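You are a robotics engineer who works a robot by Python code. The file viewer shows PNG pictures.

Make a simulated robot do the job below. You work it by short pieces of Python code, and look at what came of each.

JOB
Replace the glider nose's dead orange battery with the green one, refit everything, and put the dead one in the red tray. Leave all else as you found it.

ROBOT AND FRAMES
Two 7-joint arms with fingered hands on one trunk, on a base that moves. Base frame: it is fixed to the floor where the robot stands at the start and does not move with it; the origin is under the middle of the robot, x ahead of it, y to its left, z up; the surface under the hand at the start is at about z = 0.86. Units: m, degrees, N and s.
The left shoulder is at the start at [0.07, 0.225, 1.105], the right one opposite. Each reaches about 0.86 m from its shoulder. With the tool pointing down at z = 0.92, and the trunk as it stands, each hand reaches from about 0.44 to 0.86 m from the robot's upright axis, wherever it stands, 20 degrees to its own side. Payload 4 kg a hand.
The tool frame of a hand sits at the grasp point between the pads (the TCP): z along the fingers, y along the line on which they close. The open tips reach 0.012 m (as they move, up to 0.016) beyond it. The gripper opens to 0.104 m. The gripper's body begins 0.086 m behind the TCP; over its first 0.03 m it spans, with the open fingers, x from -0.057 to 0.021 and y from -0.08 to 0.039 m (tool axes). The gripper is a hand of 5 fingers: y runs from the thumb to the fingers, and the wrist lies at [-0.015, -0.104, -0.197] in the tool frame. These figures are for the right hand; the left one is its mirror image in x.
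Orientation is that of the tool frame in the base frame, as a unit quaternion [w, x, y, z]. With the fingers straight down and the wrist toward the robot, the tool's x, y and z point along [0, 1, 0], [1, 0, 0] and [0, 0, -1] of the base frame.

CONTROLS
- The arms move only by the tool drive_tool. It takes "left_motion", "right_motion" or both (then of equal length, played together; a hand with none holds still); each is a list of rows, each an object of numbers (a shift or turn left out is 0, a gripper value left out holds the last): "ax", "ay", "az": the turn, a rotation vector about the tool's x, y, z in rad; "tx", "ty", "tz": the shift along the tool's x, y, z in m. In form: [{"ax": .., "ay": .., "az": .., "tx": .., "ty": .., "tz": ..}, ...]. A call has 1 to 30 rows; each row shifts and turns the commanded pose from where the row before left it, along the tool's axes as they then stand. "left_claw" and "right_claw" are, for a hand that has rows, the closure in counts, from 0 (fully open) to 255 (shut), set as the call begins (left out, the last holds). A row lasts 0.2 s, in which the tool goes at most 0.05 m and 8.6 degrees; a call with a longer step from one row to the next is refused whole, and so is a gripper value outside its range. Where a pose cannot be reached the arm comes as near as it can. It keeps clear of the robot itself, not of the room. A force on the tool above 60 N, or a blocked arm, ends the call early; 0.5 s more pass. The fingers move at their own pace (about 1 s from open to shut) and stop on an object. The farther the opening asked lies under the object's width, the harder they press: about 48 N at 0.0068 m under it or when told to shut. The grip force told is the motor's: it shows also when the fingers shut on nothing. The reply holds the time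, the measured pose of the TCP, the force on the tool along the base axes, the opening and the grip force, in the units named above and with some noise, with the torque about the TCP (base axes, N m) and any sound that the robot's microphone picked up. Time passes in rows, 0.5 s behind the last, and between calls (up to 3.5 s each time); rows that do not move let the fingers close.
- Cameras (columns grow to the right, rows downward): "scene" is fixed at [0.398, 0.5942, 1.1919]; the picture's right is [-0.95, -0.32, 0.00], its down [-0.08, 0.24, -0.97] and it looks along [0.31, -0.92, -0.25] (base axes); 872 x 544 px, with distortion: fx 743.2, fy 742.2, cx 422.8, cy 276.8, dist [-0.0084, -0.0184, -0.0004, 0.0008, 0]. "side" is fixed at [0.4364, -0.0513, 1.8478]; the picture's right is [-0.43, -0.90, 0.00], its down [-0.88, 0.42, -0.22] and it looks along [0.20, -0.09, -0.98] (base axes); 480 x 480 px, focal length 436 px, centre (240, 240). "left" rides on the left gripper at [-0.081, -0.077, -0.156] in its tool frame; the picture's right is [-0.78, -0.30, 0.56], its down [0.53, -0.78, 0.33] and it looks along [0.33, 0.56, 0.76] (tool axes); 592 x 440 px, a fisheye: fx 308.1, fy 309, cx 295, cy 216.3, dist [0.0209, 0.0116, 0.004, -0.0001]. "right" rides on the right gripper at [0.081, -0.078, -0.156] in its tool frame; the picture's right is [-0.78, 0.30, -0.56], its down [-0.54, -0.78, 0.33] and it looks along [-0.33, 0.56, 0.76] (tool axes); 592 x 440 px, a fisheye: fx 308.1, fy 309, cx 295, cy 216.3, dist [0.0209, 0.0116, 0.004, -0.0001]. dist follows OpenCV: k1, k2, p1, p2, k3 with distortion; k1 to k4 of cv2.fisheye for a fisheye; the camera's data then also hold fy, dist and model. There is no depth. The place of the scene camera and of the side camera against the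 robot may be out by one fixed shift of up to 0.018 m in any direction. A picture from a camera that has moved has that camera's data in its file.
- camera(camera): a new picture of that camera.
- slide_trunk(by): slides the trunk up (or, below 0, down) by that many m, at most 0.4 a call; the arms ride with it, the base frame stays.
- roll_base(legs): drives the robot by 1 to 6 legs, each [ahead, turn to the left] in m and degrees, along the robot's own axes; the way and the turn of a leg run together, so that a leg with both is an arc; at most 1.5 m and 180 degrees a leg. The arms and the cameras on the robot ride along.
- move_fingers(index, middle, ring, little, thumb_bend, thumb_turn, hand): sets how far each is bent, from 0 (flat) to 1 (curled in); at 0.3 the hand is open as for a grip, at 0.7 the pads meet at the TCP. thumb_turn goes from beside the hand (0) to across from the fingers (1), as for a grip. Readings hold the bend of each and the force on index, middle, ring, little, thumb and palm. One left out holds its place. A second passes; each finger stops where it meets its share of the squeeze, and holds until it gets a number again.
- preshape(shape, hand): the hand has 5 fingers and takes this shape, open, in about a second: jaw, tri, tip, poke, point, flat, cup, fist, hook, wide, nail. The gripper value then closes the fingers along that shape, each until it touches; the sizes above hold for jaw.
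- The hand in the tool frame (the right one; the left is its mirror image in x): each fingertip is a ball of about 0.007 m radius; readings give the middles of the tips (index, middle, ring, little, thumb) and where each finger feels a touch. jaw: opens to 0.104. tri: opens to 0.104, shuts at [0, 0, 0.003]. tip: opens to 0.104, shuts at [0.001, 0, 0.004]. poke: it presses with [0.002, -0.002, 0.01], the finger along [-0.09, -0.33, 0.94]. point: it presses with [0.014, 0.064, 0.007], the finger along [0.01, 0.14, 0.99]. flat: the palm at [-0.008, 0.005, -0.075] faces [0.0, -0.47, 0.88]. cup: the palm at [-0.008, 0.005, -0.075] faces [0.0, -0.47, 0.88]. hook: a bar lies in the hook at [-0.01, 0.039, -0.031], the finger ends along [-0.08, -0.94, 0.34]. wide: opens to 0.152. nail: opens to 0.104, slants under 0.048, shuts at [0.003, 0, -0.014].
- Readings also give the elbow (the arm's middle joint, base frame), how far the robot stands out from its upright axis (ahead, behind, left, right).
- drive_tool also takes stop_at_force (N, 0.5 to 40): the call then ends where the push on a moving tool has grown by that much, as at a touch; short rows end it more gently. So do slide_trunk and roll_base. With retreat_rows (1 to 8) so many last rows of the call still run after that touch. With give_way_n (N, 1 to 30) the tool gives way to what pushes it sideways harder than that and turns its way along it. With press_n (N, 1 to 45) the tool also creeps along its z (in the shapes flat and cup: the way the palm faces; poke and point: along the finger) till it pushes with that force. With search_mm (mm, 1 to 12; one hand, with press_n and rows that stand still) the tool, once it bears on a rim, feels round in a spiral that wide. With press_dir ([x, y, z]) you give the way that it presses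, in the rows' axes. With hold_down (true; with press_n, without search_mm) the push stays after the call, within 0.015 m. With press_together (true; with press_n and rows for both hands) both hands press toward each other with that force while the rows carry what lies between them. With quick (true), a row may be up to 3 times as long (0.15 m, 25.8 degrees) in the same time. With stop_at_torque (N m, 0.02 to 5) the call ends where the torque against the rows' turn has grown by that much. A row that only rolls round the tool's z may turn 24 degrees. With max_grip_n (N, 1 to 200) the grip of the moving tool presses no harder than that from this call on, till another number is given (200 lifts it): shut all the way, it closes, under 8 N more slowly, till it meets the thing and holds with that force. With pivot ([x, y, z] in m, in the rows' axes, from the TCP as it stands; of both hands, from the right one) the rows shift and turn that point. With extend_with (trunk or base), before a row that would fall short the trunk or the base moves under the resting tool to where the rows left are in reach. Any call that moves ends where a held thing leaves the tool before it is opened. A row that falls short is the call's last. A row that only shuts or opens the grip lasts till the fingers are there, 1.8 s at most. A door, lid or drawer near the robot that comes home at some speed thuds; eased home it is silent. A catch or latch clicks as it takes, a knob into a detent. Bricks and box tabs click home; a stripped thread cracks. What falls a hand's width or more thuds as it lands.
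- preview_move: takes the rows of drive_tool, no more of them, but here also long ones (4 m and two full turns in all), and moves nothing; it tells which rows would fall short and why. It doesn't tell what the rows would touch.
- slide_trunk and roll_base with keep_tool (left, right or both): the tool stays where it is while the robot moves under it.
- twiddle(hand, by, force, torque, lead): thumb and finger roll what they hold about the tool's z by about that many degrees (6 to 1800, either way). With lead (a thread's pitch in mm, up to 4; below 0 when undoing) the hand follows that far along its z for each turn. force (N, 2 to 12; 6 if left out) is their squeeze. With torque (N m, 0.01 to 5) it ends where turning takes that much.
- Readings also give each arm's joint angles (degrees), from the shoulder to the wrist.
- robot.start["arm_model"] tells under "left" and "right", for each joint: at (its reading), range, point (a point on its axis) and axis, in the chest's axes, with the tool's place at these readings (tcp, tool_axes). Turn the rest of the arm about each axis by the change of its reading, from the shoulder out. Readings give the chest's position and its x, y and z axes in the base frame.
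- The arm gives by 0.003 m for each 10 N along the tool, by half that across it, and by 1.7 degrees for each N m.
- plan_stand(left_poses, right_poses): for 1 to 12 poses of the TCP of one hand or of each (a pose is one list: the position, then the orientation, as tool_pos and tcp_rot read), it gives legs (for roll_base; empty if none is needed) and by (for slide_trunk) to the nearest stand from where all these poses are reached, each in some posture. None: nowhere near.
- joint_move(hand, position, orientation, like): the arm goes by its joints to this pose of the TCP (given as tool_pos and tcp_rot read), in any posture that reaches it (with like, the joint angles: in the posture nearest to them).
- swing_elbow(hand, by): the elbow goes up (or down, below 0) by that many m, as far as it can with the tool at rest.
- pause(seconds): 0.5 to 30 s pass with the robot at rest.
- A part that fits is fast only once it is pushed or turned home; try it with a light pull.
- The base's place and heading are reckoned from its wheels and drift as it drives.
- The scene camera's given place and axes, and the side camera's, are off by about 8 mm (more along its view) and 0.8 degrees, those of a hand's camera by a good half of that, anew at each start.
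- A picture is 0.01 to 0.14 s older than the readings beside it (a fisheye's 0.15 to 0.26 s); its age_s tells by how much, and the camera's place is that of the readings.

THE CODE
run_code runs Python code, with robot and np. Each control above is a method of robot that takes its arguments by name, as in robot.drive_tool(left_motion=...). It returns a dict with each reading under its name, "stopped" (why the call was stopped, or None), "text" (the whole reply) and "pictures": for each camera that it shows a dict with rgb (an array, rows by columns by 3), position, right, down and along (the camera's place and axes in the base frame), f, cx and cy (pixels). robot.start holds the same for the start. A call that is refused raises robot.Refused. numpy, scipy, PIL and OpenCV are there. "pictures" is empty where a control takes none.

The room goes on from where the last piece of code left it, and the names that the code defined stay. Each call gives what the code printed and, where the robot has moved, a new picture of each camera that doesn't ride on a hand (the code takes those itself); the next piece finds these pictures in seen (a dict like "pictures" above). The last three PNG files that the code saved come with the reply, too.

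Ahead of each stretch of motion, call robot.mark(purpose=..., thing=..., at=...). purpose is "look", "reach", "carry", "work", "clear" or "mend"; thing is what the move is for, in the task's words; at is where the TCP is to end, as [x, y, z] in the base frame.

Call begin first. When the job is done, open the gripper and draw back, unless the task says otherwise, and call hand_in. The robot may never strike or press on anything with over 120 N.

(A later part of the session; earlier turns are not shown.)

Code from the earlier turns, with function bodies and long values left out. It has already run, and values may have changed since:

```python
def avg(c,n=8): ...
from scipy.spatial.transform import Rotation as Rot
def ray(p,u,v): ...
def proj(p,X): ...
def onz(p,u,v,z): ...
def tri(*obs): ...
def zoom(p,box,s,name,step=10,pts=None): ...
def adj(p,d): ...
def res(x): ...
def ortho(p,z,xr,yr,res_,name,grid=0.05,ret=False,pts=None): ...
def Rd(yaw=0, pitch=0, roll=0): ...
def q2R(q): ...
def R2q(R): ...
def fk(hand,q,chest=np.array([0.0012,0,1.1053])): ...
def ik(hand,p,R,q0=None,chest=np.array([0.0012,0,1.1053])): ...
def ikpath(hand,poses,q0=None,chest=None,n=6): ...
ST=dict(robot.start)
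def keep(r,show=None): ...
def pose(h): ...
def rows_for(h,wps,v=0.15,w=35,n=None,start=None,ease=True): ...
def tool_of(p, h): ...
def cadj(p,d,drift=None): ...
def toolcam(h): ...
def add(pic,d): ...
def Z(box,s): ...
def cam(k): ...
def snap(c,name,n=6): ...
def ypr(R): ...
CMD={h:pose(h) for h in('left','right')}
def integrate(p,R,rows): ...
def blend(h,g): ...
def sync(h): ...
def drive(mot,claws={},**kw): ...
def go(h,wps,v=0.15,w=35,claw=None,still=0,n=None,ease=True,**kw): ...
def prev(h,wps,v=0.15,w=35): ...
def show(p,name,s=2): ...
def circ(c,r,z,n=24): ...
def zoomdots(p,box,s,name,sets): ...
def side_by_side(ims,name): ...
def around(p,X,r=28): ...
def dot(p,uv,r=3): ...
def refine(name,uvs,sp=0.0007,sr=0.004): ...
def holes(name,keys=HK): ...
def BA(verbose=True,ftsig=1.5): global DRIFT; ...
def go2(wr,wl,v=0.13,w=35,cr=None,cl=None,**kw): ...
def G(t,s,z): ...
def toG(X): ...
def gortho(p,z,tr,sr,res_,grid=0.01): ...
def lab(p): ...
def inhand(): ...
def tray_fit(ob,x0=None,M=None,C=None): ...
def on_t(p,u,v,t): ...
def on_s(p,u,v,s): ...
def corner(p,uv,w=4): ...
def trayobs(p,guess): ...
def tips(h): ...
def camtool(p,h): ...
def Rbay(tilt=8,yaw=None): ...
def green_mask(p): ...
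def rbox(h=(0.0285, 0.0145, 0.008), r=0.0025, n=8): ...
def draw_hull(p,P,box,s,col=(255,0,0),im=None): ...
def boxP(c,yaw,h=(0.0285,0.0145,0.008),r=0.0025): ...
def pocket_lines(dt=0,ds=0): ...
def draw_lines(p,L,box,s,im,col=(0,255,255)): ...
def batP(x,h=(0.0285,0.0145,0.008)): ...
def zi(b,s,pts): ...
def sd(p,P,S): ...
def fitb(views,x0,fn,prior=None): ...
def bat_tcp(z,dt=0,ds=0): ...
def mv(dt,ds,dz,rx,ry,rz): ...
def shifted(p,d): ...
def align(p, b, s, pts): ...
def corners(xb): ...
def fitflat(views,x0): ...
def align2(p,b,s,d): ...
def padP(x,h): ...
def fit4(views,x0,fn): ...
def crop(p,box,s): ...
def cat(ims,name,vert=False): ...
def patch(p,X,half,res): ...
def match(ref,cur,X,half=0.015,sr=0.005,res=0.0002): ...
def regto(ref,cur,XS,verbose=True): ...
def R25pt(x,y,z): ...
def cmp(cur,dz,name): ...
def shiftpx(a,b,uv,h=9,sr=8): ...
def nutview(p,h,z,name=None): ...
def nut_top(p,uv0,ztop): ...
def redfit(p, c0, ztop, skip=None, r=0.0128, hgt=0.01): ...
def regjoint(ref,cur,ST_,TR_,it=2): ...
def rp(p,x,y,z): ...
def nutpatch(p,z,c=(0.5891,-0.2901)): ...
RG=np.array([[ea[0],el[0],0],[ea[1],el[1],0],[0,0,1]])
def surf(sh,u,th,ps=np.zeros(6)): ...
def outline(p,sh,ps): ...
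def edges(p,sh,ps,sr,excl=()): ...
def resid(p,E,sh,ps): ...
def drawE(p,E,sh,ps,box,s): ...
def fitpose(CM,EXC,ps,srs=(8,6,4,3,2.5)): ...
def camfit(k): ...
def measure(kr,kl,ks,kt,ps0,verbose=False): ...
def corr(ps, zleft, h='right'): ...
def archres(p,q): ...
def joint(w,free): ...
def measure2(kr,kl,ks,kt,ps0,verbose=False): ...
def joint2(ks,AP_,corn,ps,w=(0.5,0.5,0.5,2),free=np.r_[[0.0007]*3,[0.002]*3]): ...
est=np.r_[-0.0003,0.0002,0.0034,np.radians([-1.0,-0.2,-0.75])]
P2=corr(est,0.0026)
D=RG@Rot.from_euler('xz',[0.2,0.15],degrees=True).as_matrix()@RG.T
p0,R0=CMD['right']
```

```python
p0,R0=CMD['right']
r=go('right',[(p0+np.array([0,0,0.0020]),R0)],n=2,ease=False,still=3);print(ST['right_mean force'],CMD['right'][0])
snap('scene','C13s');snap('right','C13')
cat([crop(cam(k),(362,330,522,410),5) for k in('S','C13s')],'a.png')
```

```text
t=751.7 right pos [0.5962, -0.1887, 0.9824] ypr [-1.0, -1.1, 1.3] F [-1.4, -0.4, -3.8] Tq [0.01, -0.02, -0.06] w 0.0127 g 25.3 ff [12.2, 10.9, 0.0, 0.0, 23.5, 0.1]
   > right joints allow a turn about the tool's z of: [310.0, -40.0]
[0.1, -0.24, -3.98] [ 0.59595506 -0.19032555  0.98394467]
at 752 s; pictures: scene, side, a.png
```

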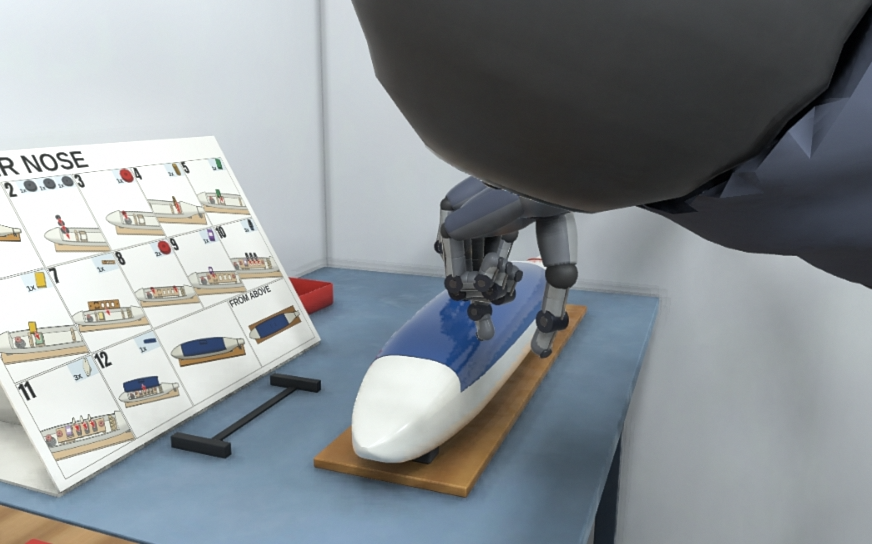

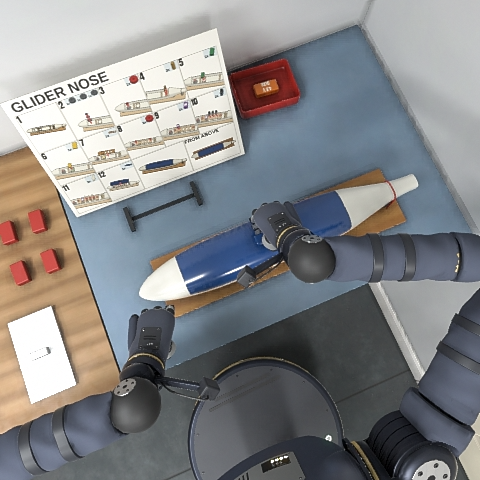

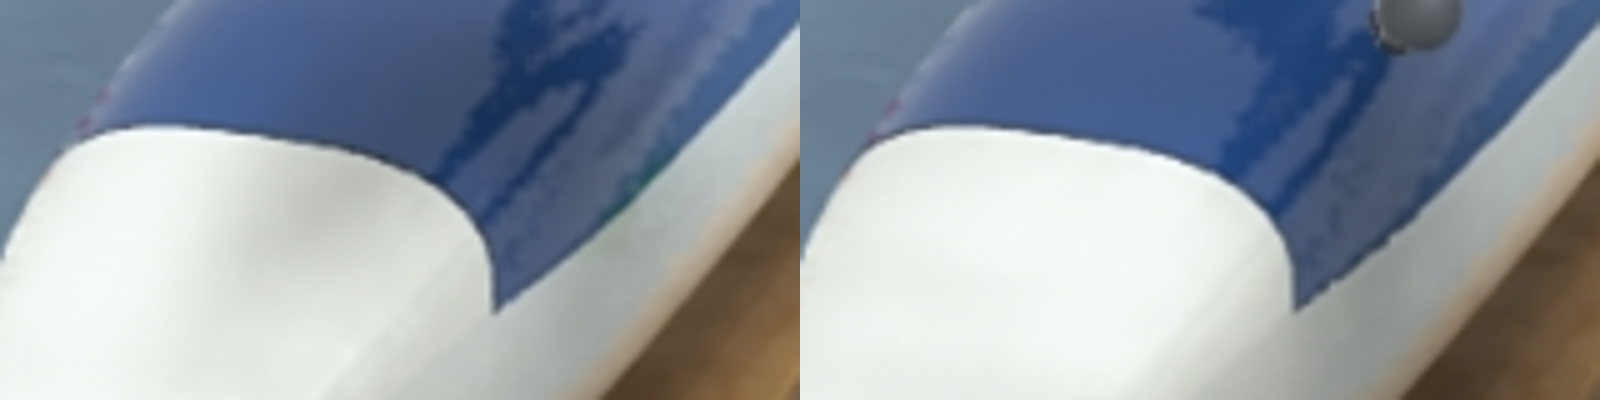

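```python
p0,R0=CMD['right']
robot.mark(purpose='clear',thing='canopy',at=[0.49,-0.30,1.09])
r=go('right',[(p0+np.array([0,0,-0.0015]),R0)],n=1,ease=False,claw=155,still=2)
p0,R0=CMD['right']
r=go('right',[(p0+np.array([0,0,0.03]),R0)],v=0.08,ease=False)
sync('left')
r=go2([(np.array([0.58,-0.21,1.06]),Rd(0)),(np.array([0.49,-0.30,1.09]),Rd(5))],[(np.array([0.49,0.055,1.04]),Rd(-25)),(np.array([0.46,0.06,1.09]),Rd(-25))],v=0.12,cr=0,cl=0)
for c,k in(('right','E_r'),('left','E_l'),('scene','E_s'),('side','E_t')):snap(c,k)
cat([crop(cam(k),(0,20,480,400),1.65) for k in('T','E_t')],'a.png')
cat([crop(cam(k),(300,230,620,510),2.5) for k in('S','E_s')],'b.png')
cat([crop(cam(k),(0,0,592,440),1.35) for k in('E_l','E_r')],'c.png')
```

```text
t=752.8 right pos [0.5941, -0.1889, 0.9835] ypr [-1.0, -1.1, 1.3] F [-0.4, 0.1, 0.1] Tq [0.04, 0.0, -0.05] w 0.0385 g 0.0 ff [0.0, 0.0, 0.0, 0.0, 0.1, 0.1]
   > right joints allow a turn about the tool's z of: [310.0, -40.0]
t=753.6 right pos [0.5954, -0.1903, 1.0138] ypr [-1.0, -1.1, 1.3] F [0.0, -0.6, 0.0] Tq [0.0, -0.03, 0.01] w 0.0417 g 0.0 ff [0.0, 0.0, 0.0, 0.0, 0.1, 0.0]
   > right joints allow a turn about the tool's z of: [310.0, -40.0]
t=755.9 right pos [0.4892, -0.2998, 1.0894] ypr [5.1, 0.2, -0.1] F [-1.0, 0.9, 0.3] Tq [0.0, -0.02, -0.01] w 0.0961 g 0.1 ff [0.0, 0.0, 0.0, 0.0, 0.0, 0.1]
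   > left joints allow a turn about the tool's z of: [220.0, -150.0]
   > right joints allow a turn about the tool's z of: [290.0, -30.0]
t=755.9 left pos [0.4595, 0.0605, 1.0905] ypr [-25.1, -0.0, 0.2] F [-0.8, 0.3, -0.1] Tq [0.01, 0.01, -0.03] w 0.0974 g 0.1 ff [0.0, 0.0, 0.1, 0.0, 0.1, 0.0]
   > left joints allow a turn about the tool's z of: [220.0, -150.0]
   > right joints allow a turn about the tool's z of: [290.0, -30.0]
at 758 s; pictures: scene, side, a.png, b.png, c.png
```

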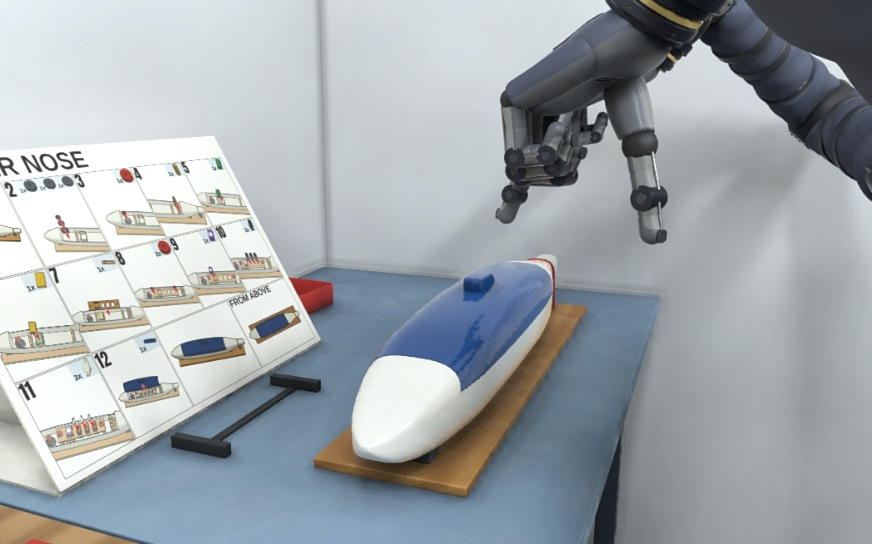

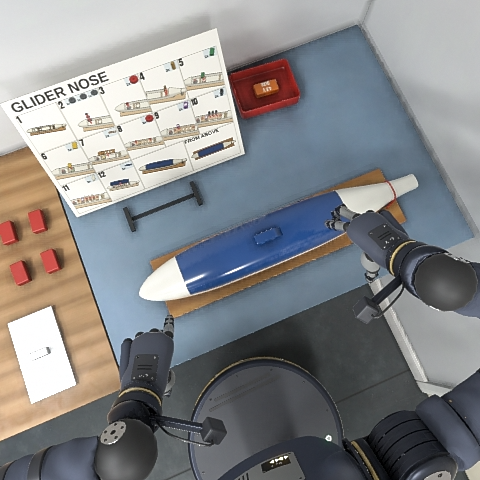

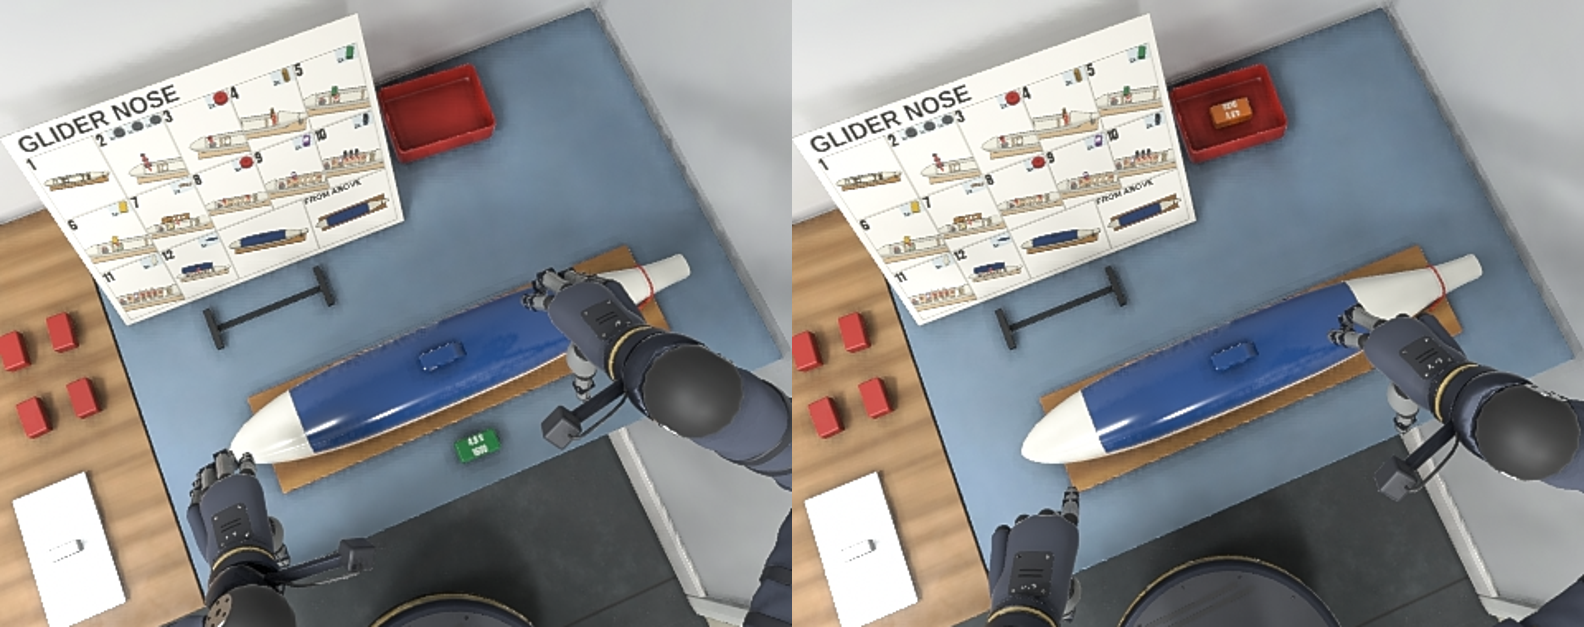

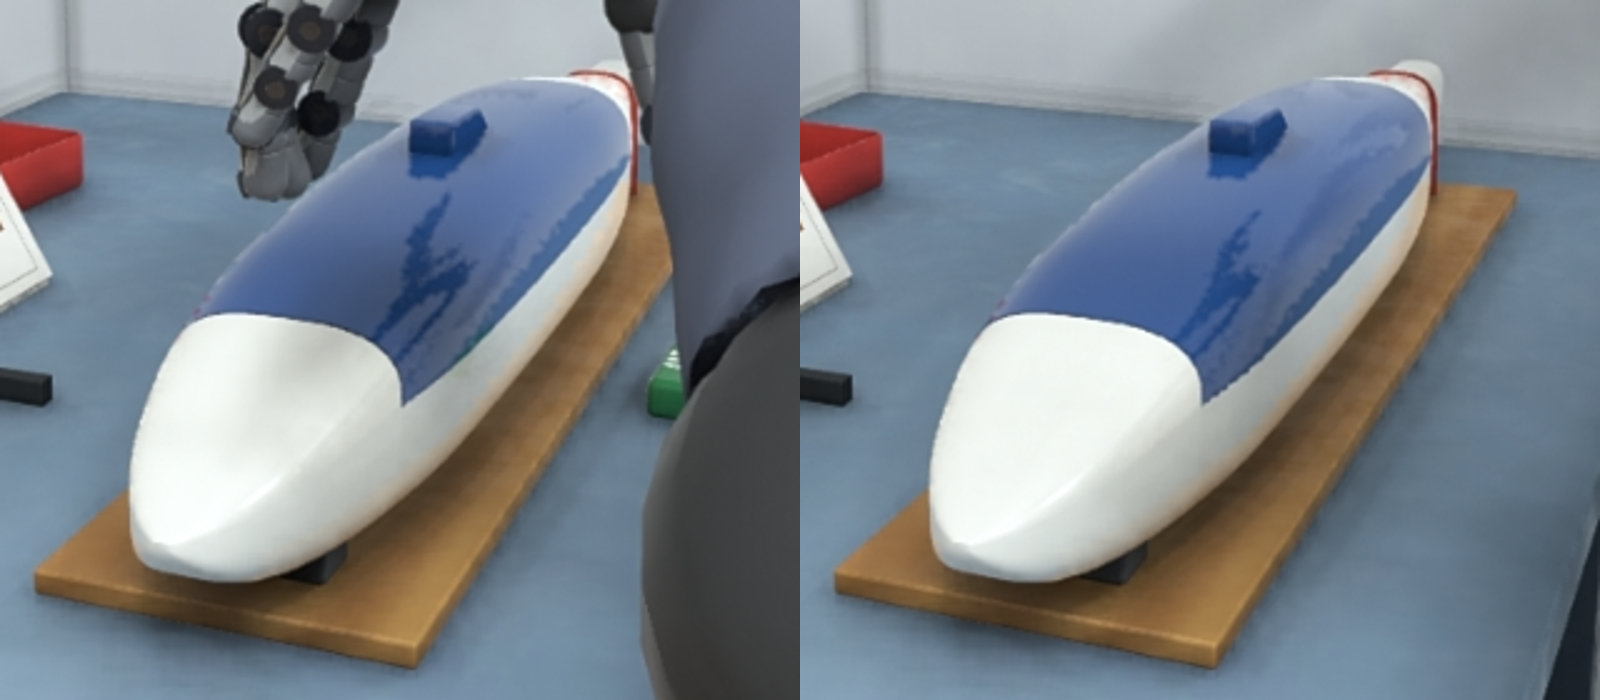

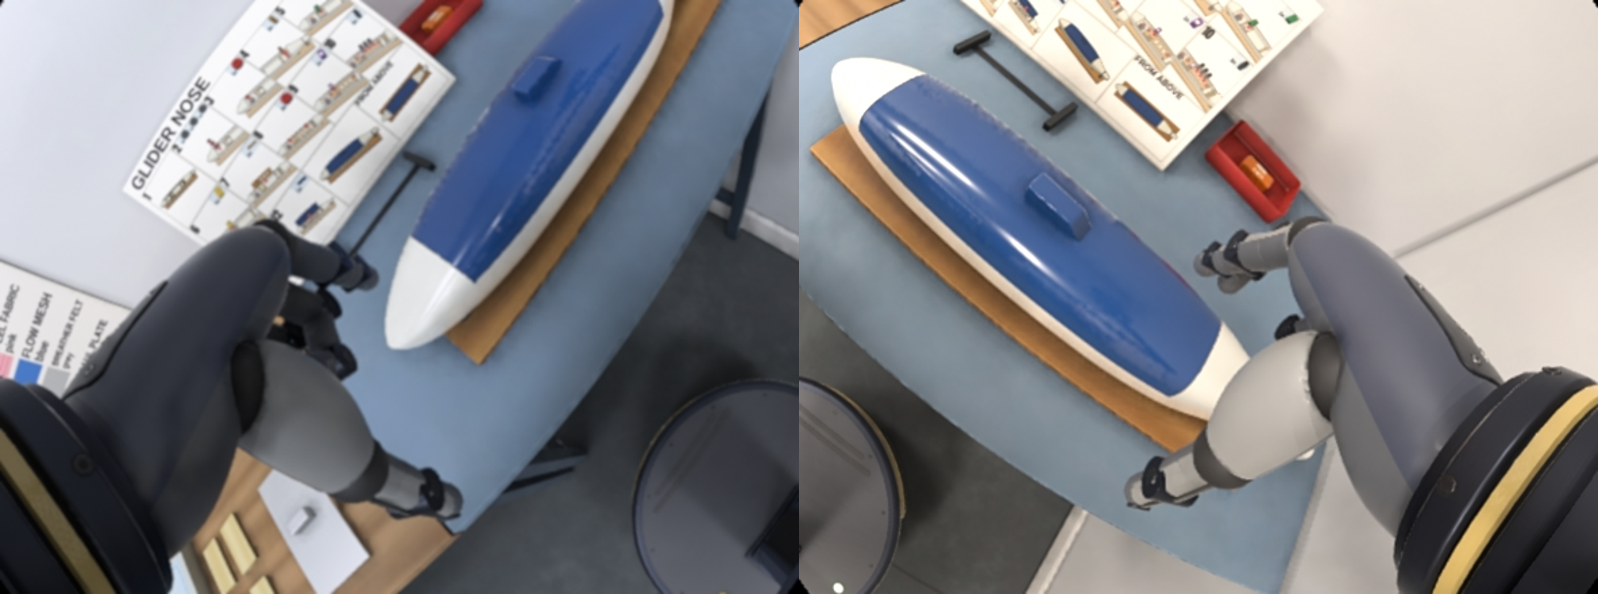

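Request:
hand_in()

```text
Handed in.
```

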